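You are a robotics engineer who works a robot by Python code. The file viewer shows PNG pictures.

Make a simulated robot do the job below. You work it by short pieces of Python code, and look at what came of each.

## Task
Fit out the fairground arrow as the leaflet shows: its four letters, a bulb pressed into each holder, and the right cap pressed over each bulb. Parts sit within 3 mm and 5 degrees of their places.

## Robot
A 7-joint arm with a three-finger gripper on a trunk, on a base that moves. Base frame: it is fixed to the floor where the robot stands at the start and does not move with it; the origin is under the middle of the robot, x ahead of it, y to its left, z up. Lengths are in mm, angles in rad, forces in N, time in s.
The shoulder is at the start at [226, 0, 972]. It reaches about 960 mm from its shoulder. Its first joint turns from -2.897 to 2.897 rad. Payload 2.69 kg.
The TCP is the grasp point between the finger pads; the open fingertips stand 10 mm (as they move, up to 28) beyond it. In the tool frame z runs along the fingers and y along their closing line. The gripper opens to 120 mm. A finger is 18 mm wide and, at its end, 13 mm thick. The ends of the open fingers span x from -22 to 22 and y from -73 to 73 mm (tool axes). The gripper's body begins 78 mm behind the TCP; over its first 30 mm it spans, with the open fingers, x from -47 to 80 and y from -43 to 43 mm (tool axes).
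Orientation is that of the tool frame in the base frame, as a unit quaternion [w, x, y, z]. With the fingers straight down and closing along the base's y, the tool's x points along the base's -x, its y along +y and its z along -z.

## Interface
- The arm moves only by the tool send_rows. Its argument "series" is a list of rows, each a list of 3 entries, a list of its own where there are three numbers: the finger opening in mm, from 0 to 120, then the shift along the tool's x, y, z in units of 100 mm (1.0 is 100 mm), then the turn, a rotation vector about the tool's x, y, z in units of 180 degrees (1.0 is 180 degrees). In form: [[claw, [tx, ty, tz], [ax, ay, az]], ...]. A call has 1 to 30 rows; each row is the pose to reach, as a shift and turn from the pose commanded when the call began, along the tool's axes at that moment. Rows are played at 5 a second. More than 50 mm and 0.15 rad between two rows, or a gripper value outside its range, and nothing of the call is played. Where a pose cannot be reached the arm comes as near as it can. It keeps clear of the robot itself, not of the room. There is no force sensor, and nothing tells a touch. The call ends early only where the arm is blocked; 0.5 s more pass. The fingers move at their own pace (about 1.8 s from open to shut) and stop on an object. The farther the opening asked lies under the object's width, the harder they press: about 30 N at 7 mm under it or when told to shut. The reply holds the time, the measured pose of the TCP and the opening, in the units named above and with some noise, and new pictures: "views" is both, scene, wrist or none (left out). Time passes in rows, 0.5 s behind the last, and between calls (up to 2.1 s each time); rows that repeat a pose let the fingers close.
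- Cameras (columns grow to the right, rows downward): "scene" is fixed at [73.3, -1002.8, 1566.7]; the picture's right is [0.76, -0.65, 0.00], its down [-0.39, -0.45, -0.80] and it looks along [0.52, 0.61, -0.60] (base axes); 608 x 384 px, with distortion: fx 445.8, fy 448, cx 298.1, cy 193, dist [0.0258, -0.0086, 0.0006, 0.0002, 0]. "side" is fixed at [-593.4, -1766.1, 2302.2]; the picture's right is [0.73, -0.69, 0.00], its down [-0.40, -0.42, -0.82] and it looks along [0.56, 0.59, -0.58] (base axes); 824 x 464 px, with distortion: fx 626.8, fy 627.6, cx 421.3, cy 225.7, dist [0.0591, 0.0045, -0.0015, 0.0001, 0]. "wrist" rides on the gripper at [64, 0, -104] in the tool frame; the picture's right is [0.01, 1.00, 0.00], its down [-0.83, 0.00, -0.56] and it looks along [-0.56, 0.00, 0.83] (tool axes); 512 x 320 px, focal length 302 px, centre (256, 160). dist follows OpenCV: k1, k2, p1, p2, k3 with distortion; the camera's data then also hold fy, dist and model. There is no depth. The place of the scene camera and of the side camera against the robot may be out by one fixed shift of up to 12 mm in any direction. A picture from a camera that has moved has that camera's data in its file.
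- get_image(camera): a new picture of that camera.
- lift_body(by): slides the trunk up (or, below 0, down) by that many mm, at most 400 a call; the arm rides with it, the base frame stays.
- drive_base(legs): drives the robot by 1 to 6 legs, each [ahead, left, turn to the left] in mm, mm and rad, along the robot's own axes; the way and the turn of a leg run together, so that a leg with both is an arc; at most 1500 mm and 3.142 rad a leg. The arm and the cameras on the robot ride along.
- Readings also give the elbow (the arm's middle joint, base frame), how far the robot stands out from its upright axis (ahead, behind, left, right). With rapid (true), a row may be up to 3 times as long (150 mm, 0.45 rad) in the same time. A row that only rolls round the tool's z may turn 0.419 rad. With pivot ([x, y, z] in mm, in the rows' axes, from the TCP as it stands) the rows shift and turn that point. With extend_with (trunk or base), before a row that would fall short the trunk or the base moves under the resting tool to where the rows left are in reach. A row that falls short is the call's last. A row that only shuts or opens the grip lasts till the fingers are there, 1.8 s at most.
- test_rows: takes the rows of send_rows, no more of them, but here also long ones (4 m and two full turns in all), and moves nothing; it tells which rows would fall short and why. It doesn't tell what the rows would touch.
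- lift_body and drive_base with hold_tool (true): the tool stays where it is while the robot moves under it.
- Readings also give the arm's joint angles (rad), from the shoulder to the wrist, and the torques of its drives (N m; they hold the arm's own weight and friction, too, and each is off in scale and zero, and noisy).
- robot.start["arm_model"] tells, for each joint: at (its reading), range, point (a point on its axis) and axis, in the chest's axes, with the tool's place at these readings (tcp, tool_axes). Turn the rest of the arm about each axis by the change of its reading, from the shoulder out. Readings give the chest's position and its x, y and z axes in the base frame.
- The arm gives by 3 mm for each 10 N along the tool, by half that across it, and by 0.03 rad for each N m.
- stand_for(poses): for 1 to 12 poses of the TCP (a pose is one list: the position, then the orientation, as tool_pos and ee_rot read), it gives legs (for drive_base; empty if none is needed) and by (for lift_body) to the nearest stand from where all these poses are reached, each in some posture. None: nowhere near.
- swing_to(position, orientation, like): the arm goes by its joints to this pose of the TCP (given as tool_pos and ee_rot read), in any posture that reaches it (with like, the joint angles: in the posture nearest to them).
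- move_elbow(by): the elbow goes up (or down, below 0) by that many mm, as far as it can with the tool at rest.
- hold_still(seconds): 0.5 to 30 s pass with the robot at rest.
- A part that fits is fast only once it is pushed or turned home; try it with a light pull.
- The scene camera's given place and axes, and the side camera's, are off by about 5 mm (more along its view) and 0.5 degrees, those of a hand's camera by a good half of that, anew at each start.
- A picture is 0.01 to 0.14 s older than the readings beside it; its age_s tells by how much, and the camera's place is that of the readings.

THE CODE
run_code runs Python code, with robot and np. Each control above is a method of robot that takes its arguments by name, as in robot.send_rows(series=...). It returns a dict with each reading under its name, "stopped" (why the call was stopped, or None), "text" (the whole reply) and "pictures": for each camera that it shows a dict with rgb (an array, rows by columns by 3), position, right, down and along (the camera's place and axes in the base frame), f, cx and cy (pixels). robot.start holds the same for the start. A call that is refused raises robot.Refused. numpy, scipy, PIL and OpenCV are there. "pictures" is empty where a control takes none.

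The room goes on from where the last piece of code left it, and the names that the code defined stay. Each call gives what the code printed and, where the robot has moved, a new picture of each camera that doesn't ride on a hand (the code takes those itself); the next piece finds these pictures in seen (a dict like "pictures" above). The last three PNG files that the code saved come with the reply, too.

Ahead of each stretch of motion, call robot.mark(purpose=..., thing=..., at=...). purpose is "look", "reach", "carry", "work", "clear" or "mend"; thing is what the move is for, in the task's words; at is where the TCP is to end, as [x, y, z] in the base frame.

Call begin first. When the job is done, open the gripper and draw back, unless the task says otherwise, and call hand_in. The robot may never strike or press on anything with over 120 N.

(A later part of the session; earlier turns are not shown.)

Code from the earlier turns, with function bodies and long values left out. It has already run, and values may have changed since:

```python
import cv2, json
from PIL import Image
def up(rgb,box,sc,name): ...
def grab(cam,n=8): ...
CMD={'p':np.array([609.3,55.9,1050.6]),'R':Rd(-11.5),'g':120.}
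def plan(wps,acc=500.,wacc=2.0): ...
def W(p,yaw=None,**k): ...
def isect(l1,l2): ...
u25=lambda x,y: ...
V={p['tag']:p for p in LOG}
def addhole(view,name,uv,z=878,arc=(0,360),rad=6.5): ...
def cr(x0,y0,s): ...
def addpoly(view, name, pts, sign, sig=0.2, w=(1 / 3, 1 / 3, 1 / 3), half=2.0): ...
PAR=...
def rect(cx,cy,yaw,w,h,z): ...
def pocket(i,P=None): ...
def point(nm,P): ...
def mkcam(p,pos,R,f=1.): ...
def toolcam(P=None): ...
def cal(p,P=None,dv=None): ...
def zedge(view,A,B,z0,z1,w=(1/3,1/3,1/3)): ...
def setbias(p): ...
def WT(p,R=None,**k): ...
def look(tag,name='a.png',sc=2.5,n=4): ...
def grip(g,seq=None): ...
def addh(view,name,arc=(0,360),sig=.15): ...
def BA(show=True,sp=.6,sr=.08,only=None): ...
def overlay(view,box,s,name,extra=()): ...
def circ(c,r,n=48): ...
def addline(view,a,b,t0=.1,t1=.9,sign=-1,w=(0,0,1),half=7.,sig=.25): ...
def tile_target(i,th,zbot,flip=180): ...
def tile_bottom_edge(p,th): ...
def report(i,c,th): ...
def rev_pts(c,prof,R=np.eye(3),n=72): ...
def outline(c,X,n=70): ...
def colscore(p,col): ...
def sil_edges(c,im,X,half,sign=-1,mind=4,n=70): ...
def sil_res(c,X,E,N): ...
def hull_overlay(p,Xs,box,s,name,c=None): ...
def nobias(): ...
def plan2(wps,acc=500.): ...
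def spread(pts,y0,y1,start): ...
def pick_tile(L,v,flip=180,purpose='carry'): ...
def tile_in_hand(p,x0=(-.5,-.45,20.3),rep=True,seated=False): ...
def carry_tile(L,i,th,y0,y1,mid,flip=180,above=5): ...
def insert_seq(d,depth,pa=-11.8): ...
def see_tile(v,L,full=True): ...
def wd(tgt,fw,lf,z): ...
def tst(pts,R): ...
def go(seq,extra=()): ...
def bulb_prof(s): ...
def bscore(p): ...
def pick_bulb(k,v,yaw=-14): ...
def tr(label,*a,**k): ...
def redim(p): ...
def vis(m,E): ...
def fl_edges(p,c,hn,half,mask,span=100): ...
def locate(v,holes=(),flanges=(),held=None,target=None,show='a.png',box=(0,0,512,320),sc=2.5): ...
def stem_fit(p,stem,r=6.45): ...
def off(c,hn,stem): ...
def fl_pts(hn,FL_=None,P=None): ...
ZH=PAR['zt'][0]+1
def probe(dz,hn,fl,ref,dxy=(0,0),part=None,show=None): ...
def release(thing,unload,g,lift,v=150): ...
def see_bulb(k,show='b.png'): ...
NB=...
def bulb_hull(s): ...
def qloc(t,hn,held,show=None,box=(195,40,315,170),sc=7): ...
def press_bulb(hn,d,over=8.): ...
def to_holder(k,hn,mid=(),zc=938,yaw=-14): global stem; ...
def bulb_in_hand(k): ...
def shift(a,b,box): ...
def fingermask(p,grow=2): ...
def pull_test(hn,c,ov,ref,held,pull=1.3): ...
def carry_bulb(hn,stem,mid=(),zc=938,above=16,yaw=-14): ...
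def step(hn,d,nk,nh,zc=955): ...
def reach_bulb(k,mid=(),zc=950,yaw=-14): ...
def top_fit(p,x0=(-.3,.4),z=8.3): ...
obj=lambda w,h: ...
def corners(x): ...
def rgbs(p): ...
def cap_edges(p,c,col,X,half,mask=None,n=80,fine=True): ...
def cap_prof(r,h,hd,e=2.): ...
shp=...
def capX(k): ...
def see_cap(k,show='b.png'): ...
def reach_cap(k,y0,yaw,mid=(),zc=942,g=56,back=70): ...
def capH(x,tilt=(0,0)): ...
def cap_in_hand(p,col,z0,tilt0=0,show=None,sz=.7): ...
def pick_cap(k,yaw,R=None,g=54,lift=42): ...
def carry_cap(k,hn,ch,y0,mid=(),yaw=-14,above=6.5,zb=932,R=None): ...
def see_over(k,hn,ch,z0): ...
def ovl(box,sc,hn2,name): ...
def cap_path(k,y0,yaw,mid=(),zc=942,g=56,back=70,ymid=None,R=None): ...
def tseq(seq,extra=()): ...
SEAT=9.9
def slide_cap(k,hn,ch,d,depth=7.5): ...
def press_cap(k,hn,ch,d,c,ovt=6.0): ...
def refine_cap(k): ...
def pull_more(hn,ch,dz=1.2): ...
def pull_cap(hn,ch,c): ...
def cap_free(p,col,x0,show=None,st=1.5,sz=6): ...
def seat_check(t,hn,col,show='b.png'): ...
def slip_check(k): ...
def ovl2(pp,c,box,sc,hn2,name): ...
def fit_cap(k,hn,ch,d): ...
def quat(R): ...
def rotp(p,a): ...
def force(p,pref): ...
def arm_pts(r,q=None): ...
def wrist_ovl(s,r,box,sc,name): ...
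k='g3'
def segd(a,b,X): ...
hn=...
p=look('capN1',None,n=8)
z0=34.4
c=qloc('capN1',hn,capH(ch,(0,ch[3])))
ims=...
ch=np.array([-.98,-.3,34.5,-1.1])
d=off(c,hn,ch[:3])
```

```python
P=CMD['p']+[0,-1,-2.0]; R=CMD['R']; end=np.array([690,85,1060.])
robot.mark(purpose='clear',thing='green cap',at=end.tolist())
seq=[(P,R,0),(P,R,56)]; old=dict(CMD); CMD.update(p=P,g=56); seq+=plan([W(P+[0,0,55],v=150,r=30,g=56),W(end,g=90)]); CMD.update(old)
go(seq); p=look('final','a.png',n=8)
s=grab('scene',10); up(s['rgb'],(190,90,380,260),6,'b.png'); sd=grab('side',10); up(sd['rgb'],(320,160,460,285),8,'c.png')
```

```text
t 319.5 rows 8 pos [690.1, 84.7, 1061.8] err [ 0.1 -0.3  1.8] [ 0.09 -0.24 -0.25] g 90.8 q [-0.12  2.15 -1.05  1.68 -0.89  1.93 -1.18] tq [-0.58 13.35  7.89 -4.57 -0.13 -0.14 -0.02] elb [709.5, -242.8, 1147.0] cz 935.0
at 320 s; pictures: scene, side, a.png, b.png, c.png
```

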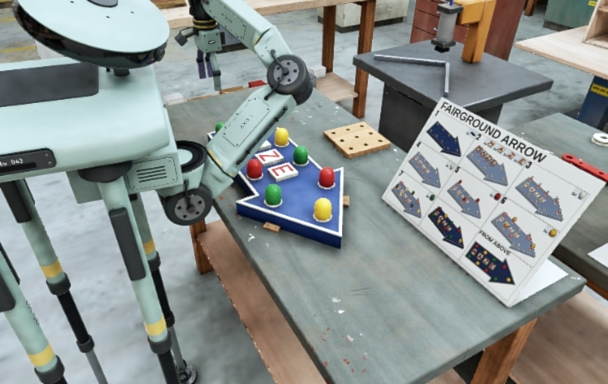

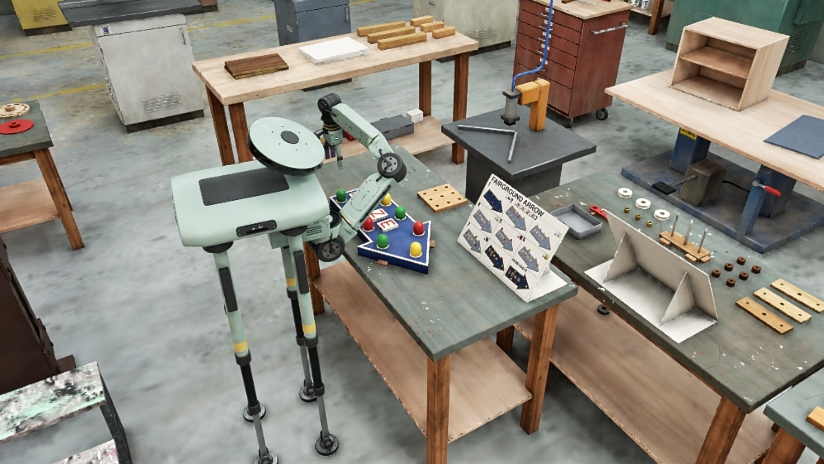

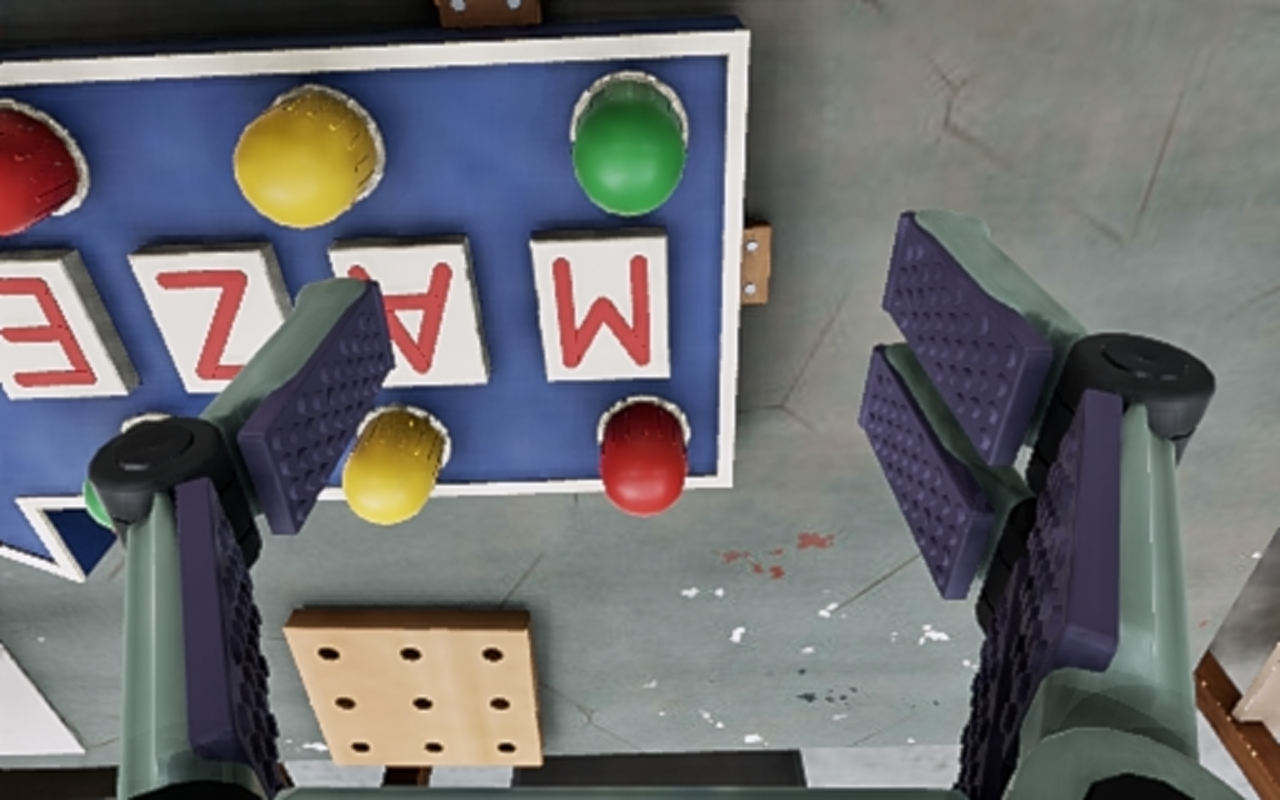

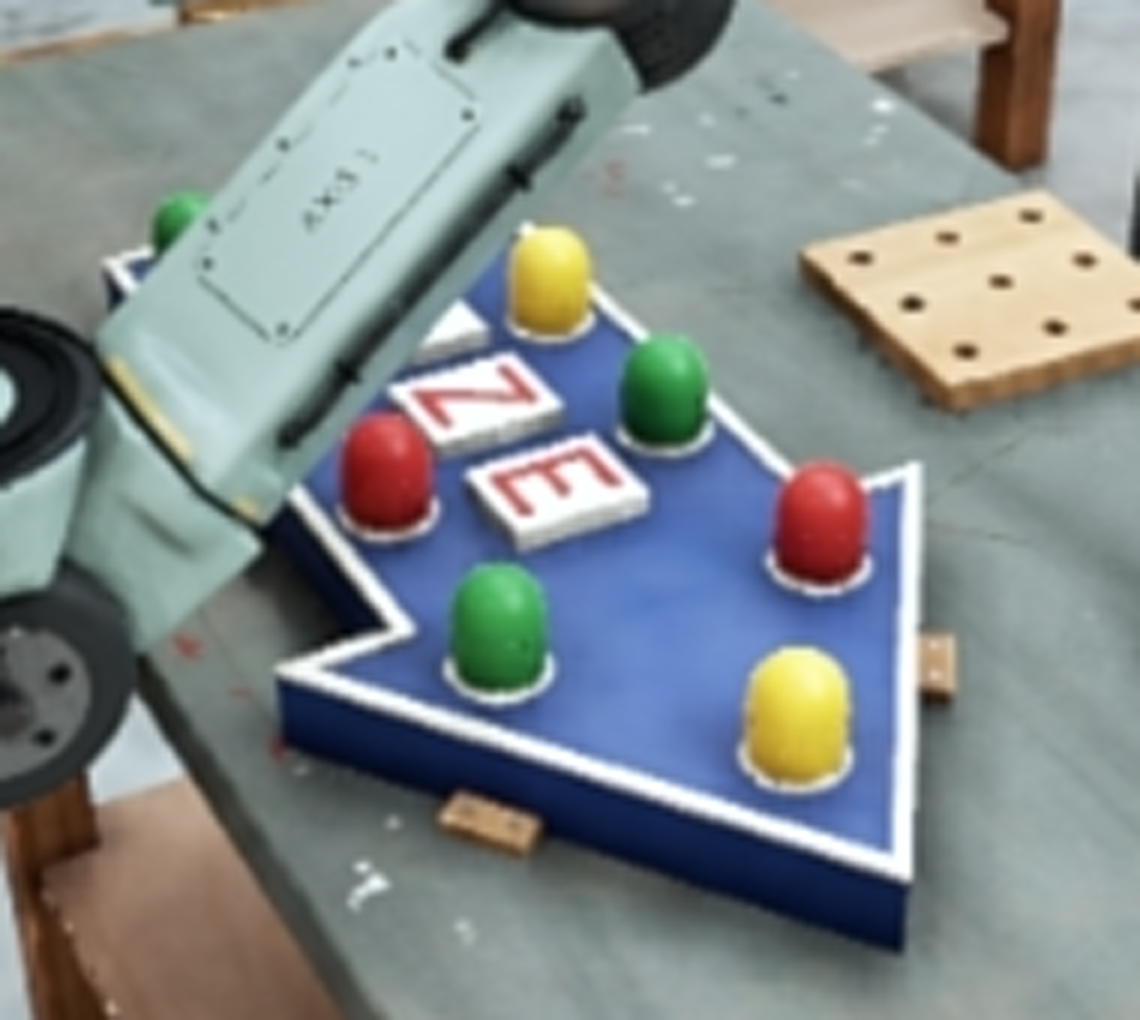

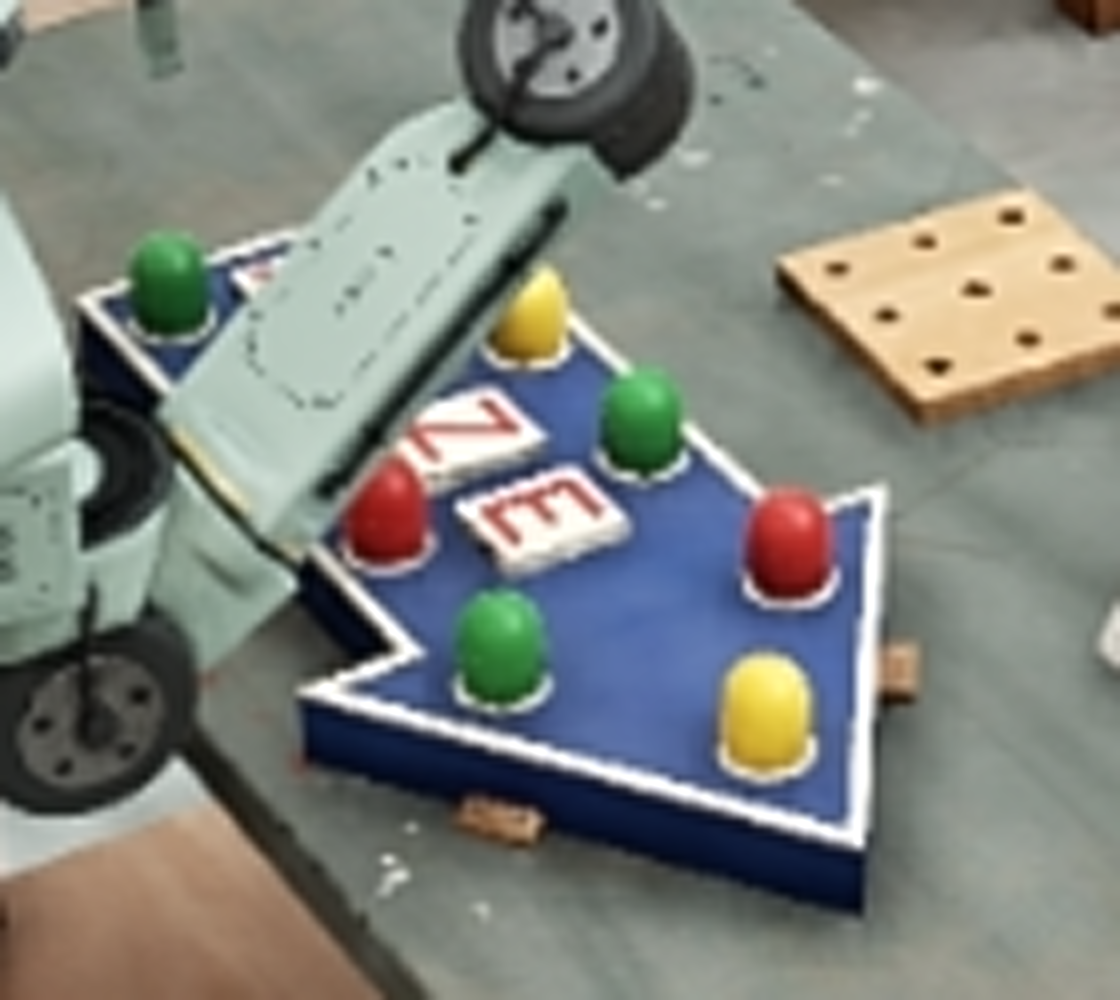

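```python
s0=robot.start['pictures']['scene']['rgb'].astype(float); s1=grab('scene',8)['rgb'].astype(float)
def shift(box):
    x0,y0,x1,y1=box; a=cv2.cvtColor(s0[y0:y1,x0:x1].astype(np.float32),cv2.COLOR_RGB2GRAY); b=cv2.cvtColor(s1[y0:y1,x0:x1].astype(np.float32),cv2.COLOR_RGB2GRAY)
    return np.round(cv2.phaseCorrelate(a,b,cv2.createHanningWindow(a.shape[::-1],cv2.CV_32F))[0],2)
for n,b in (('leaflet top',(430,95,590,200)),('leaflet low',(470,200,590,275)),('arrow tip',(255,222,355,255)),('tray edge',(318,118,395,162))): print(n,shift(b))
Image.fromarray(np.vstack([cv2.resize(x[60:330,180:608].clip(0,255).astype(np.uint8),None,fx=2,fy=2,interpolation=cv2.INTER_CUBIC) for x in (s0,s1)])).save('a.png')
c=locate('final',flanges=['N1','N2','N3','F1','F2'],show=None); p=V['final']
hull_overlay(p,[rev_pts(np.r_[PAR['h'+h],ZH-SEAT],cap_prof(*shp)) for h in ('N1','N2','N3','F1','F2')],(0,0,320,230),4,'b.png')
```

```text
leaflet top [ 0.01 -0.01]
leaflet low [-0.01  0.52]
arrow tip [0.02 0.07]
tray edge [0.13 0.29]
view shift [ 0.99  1.85  1.94  0.01 -0.02 -0.16] {'N1': (50, np.float64(0.11)), 'N2': (49, np.float64(0.1)), 'N3': (42, np.float64(0.19)), 'F1': (49, np.float64(0.19)), 'F2': (33, np.float64(0.2))} []
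at 320 s; pictures: a.png, b.png
```

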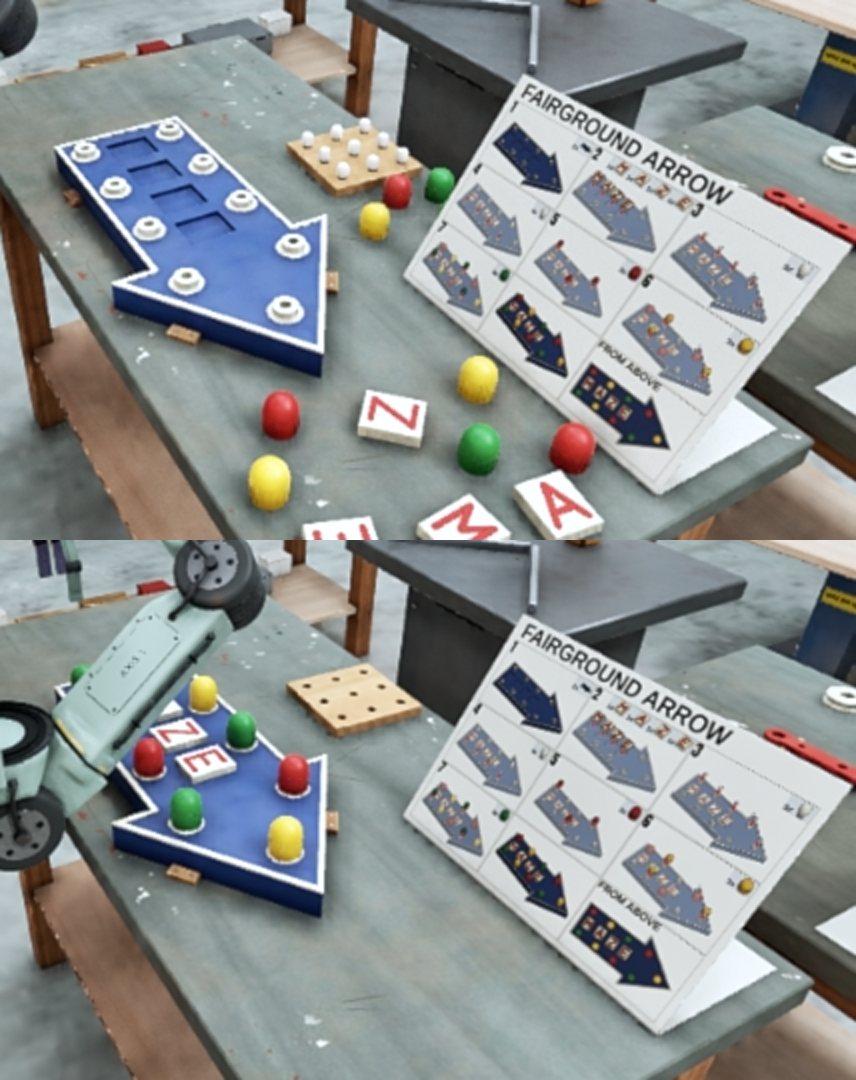

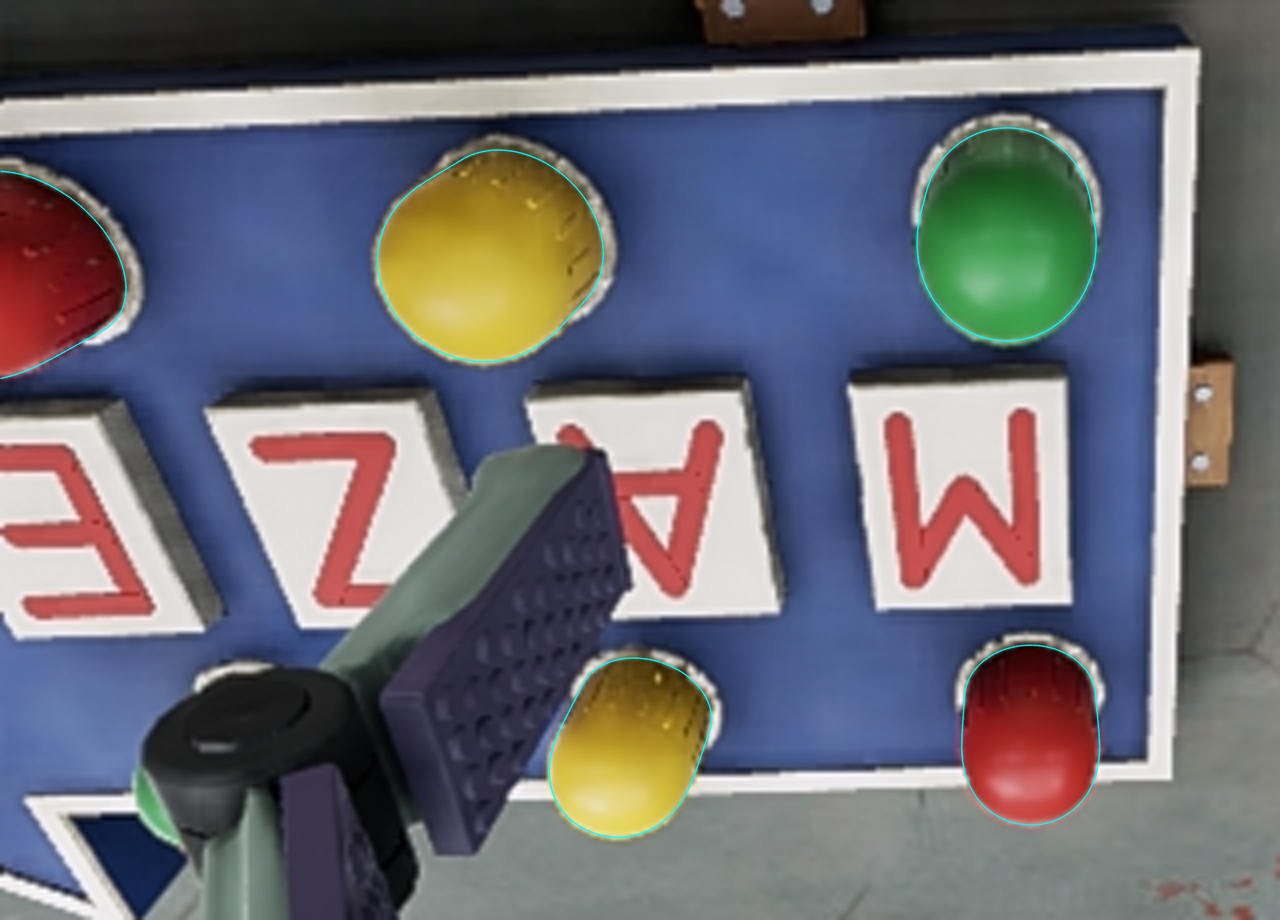

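Request:
hand_in()

```text
Handed in.
```

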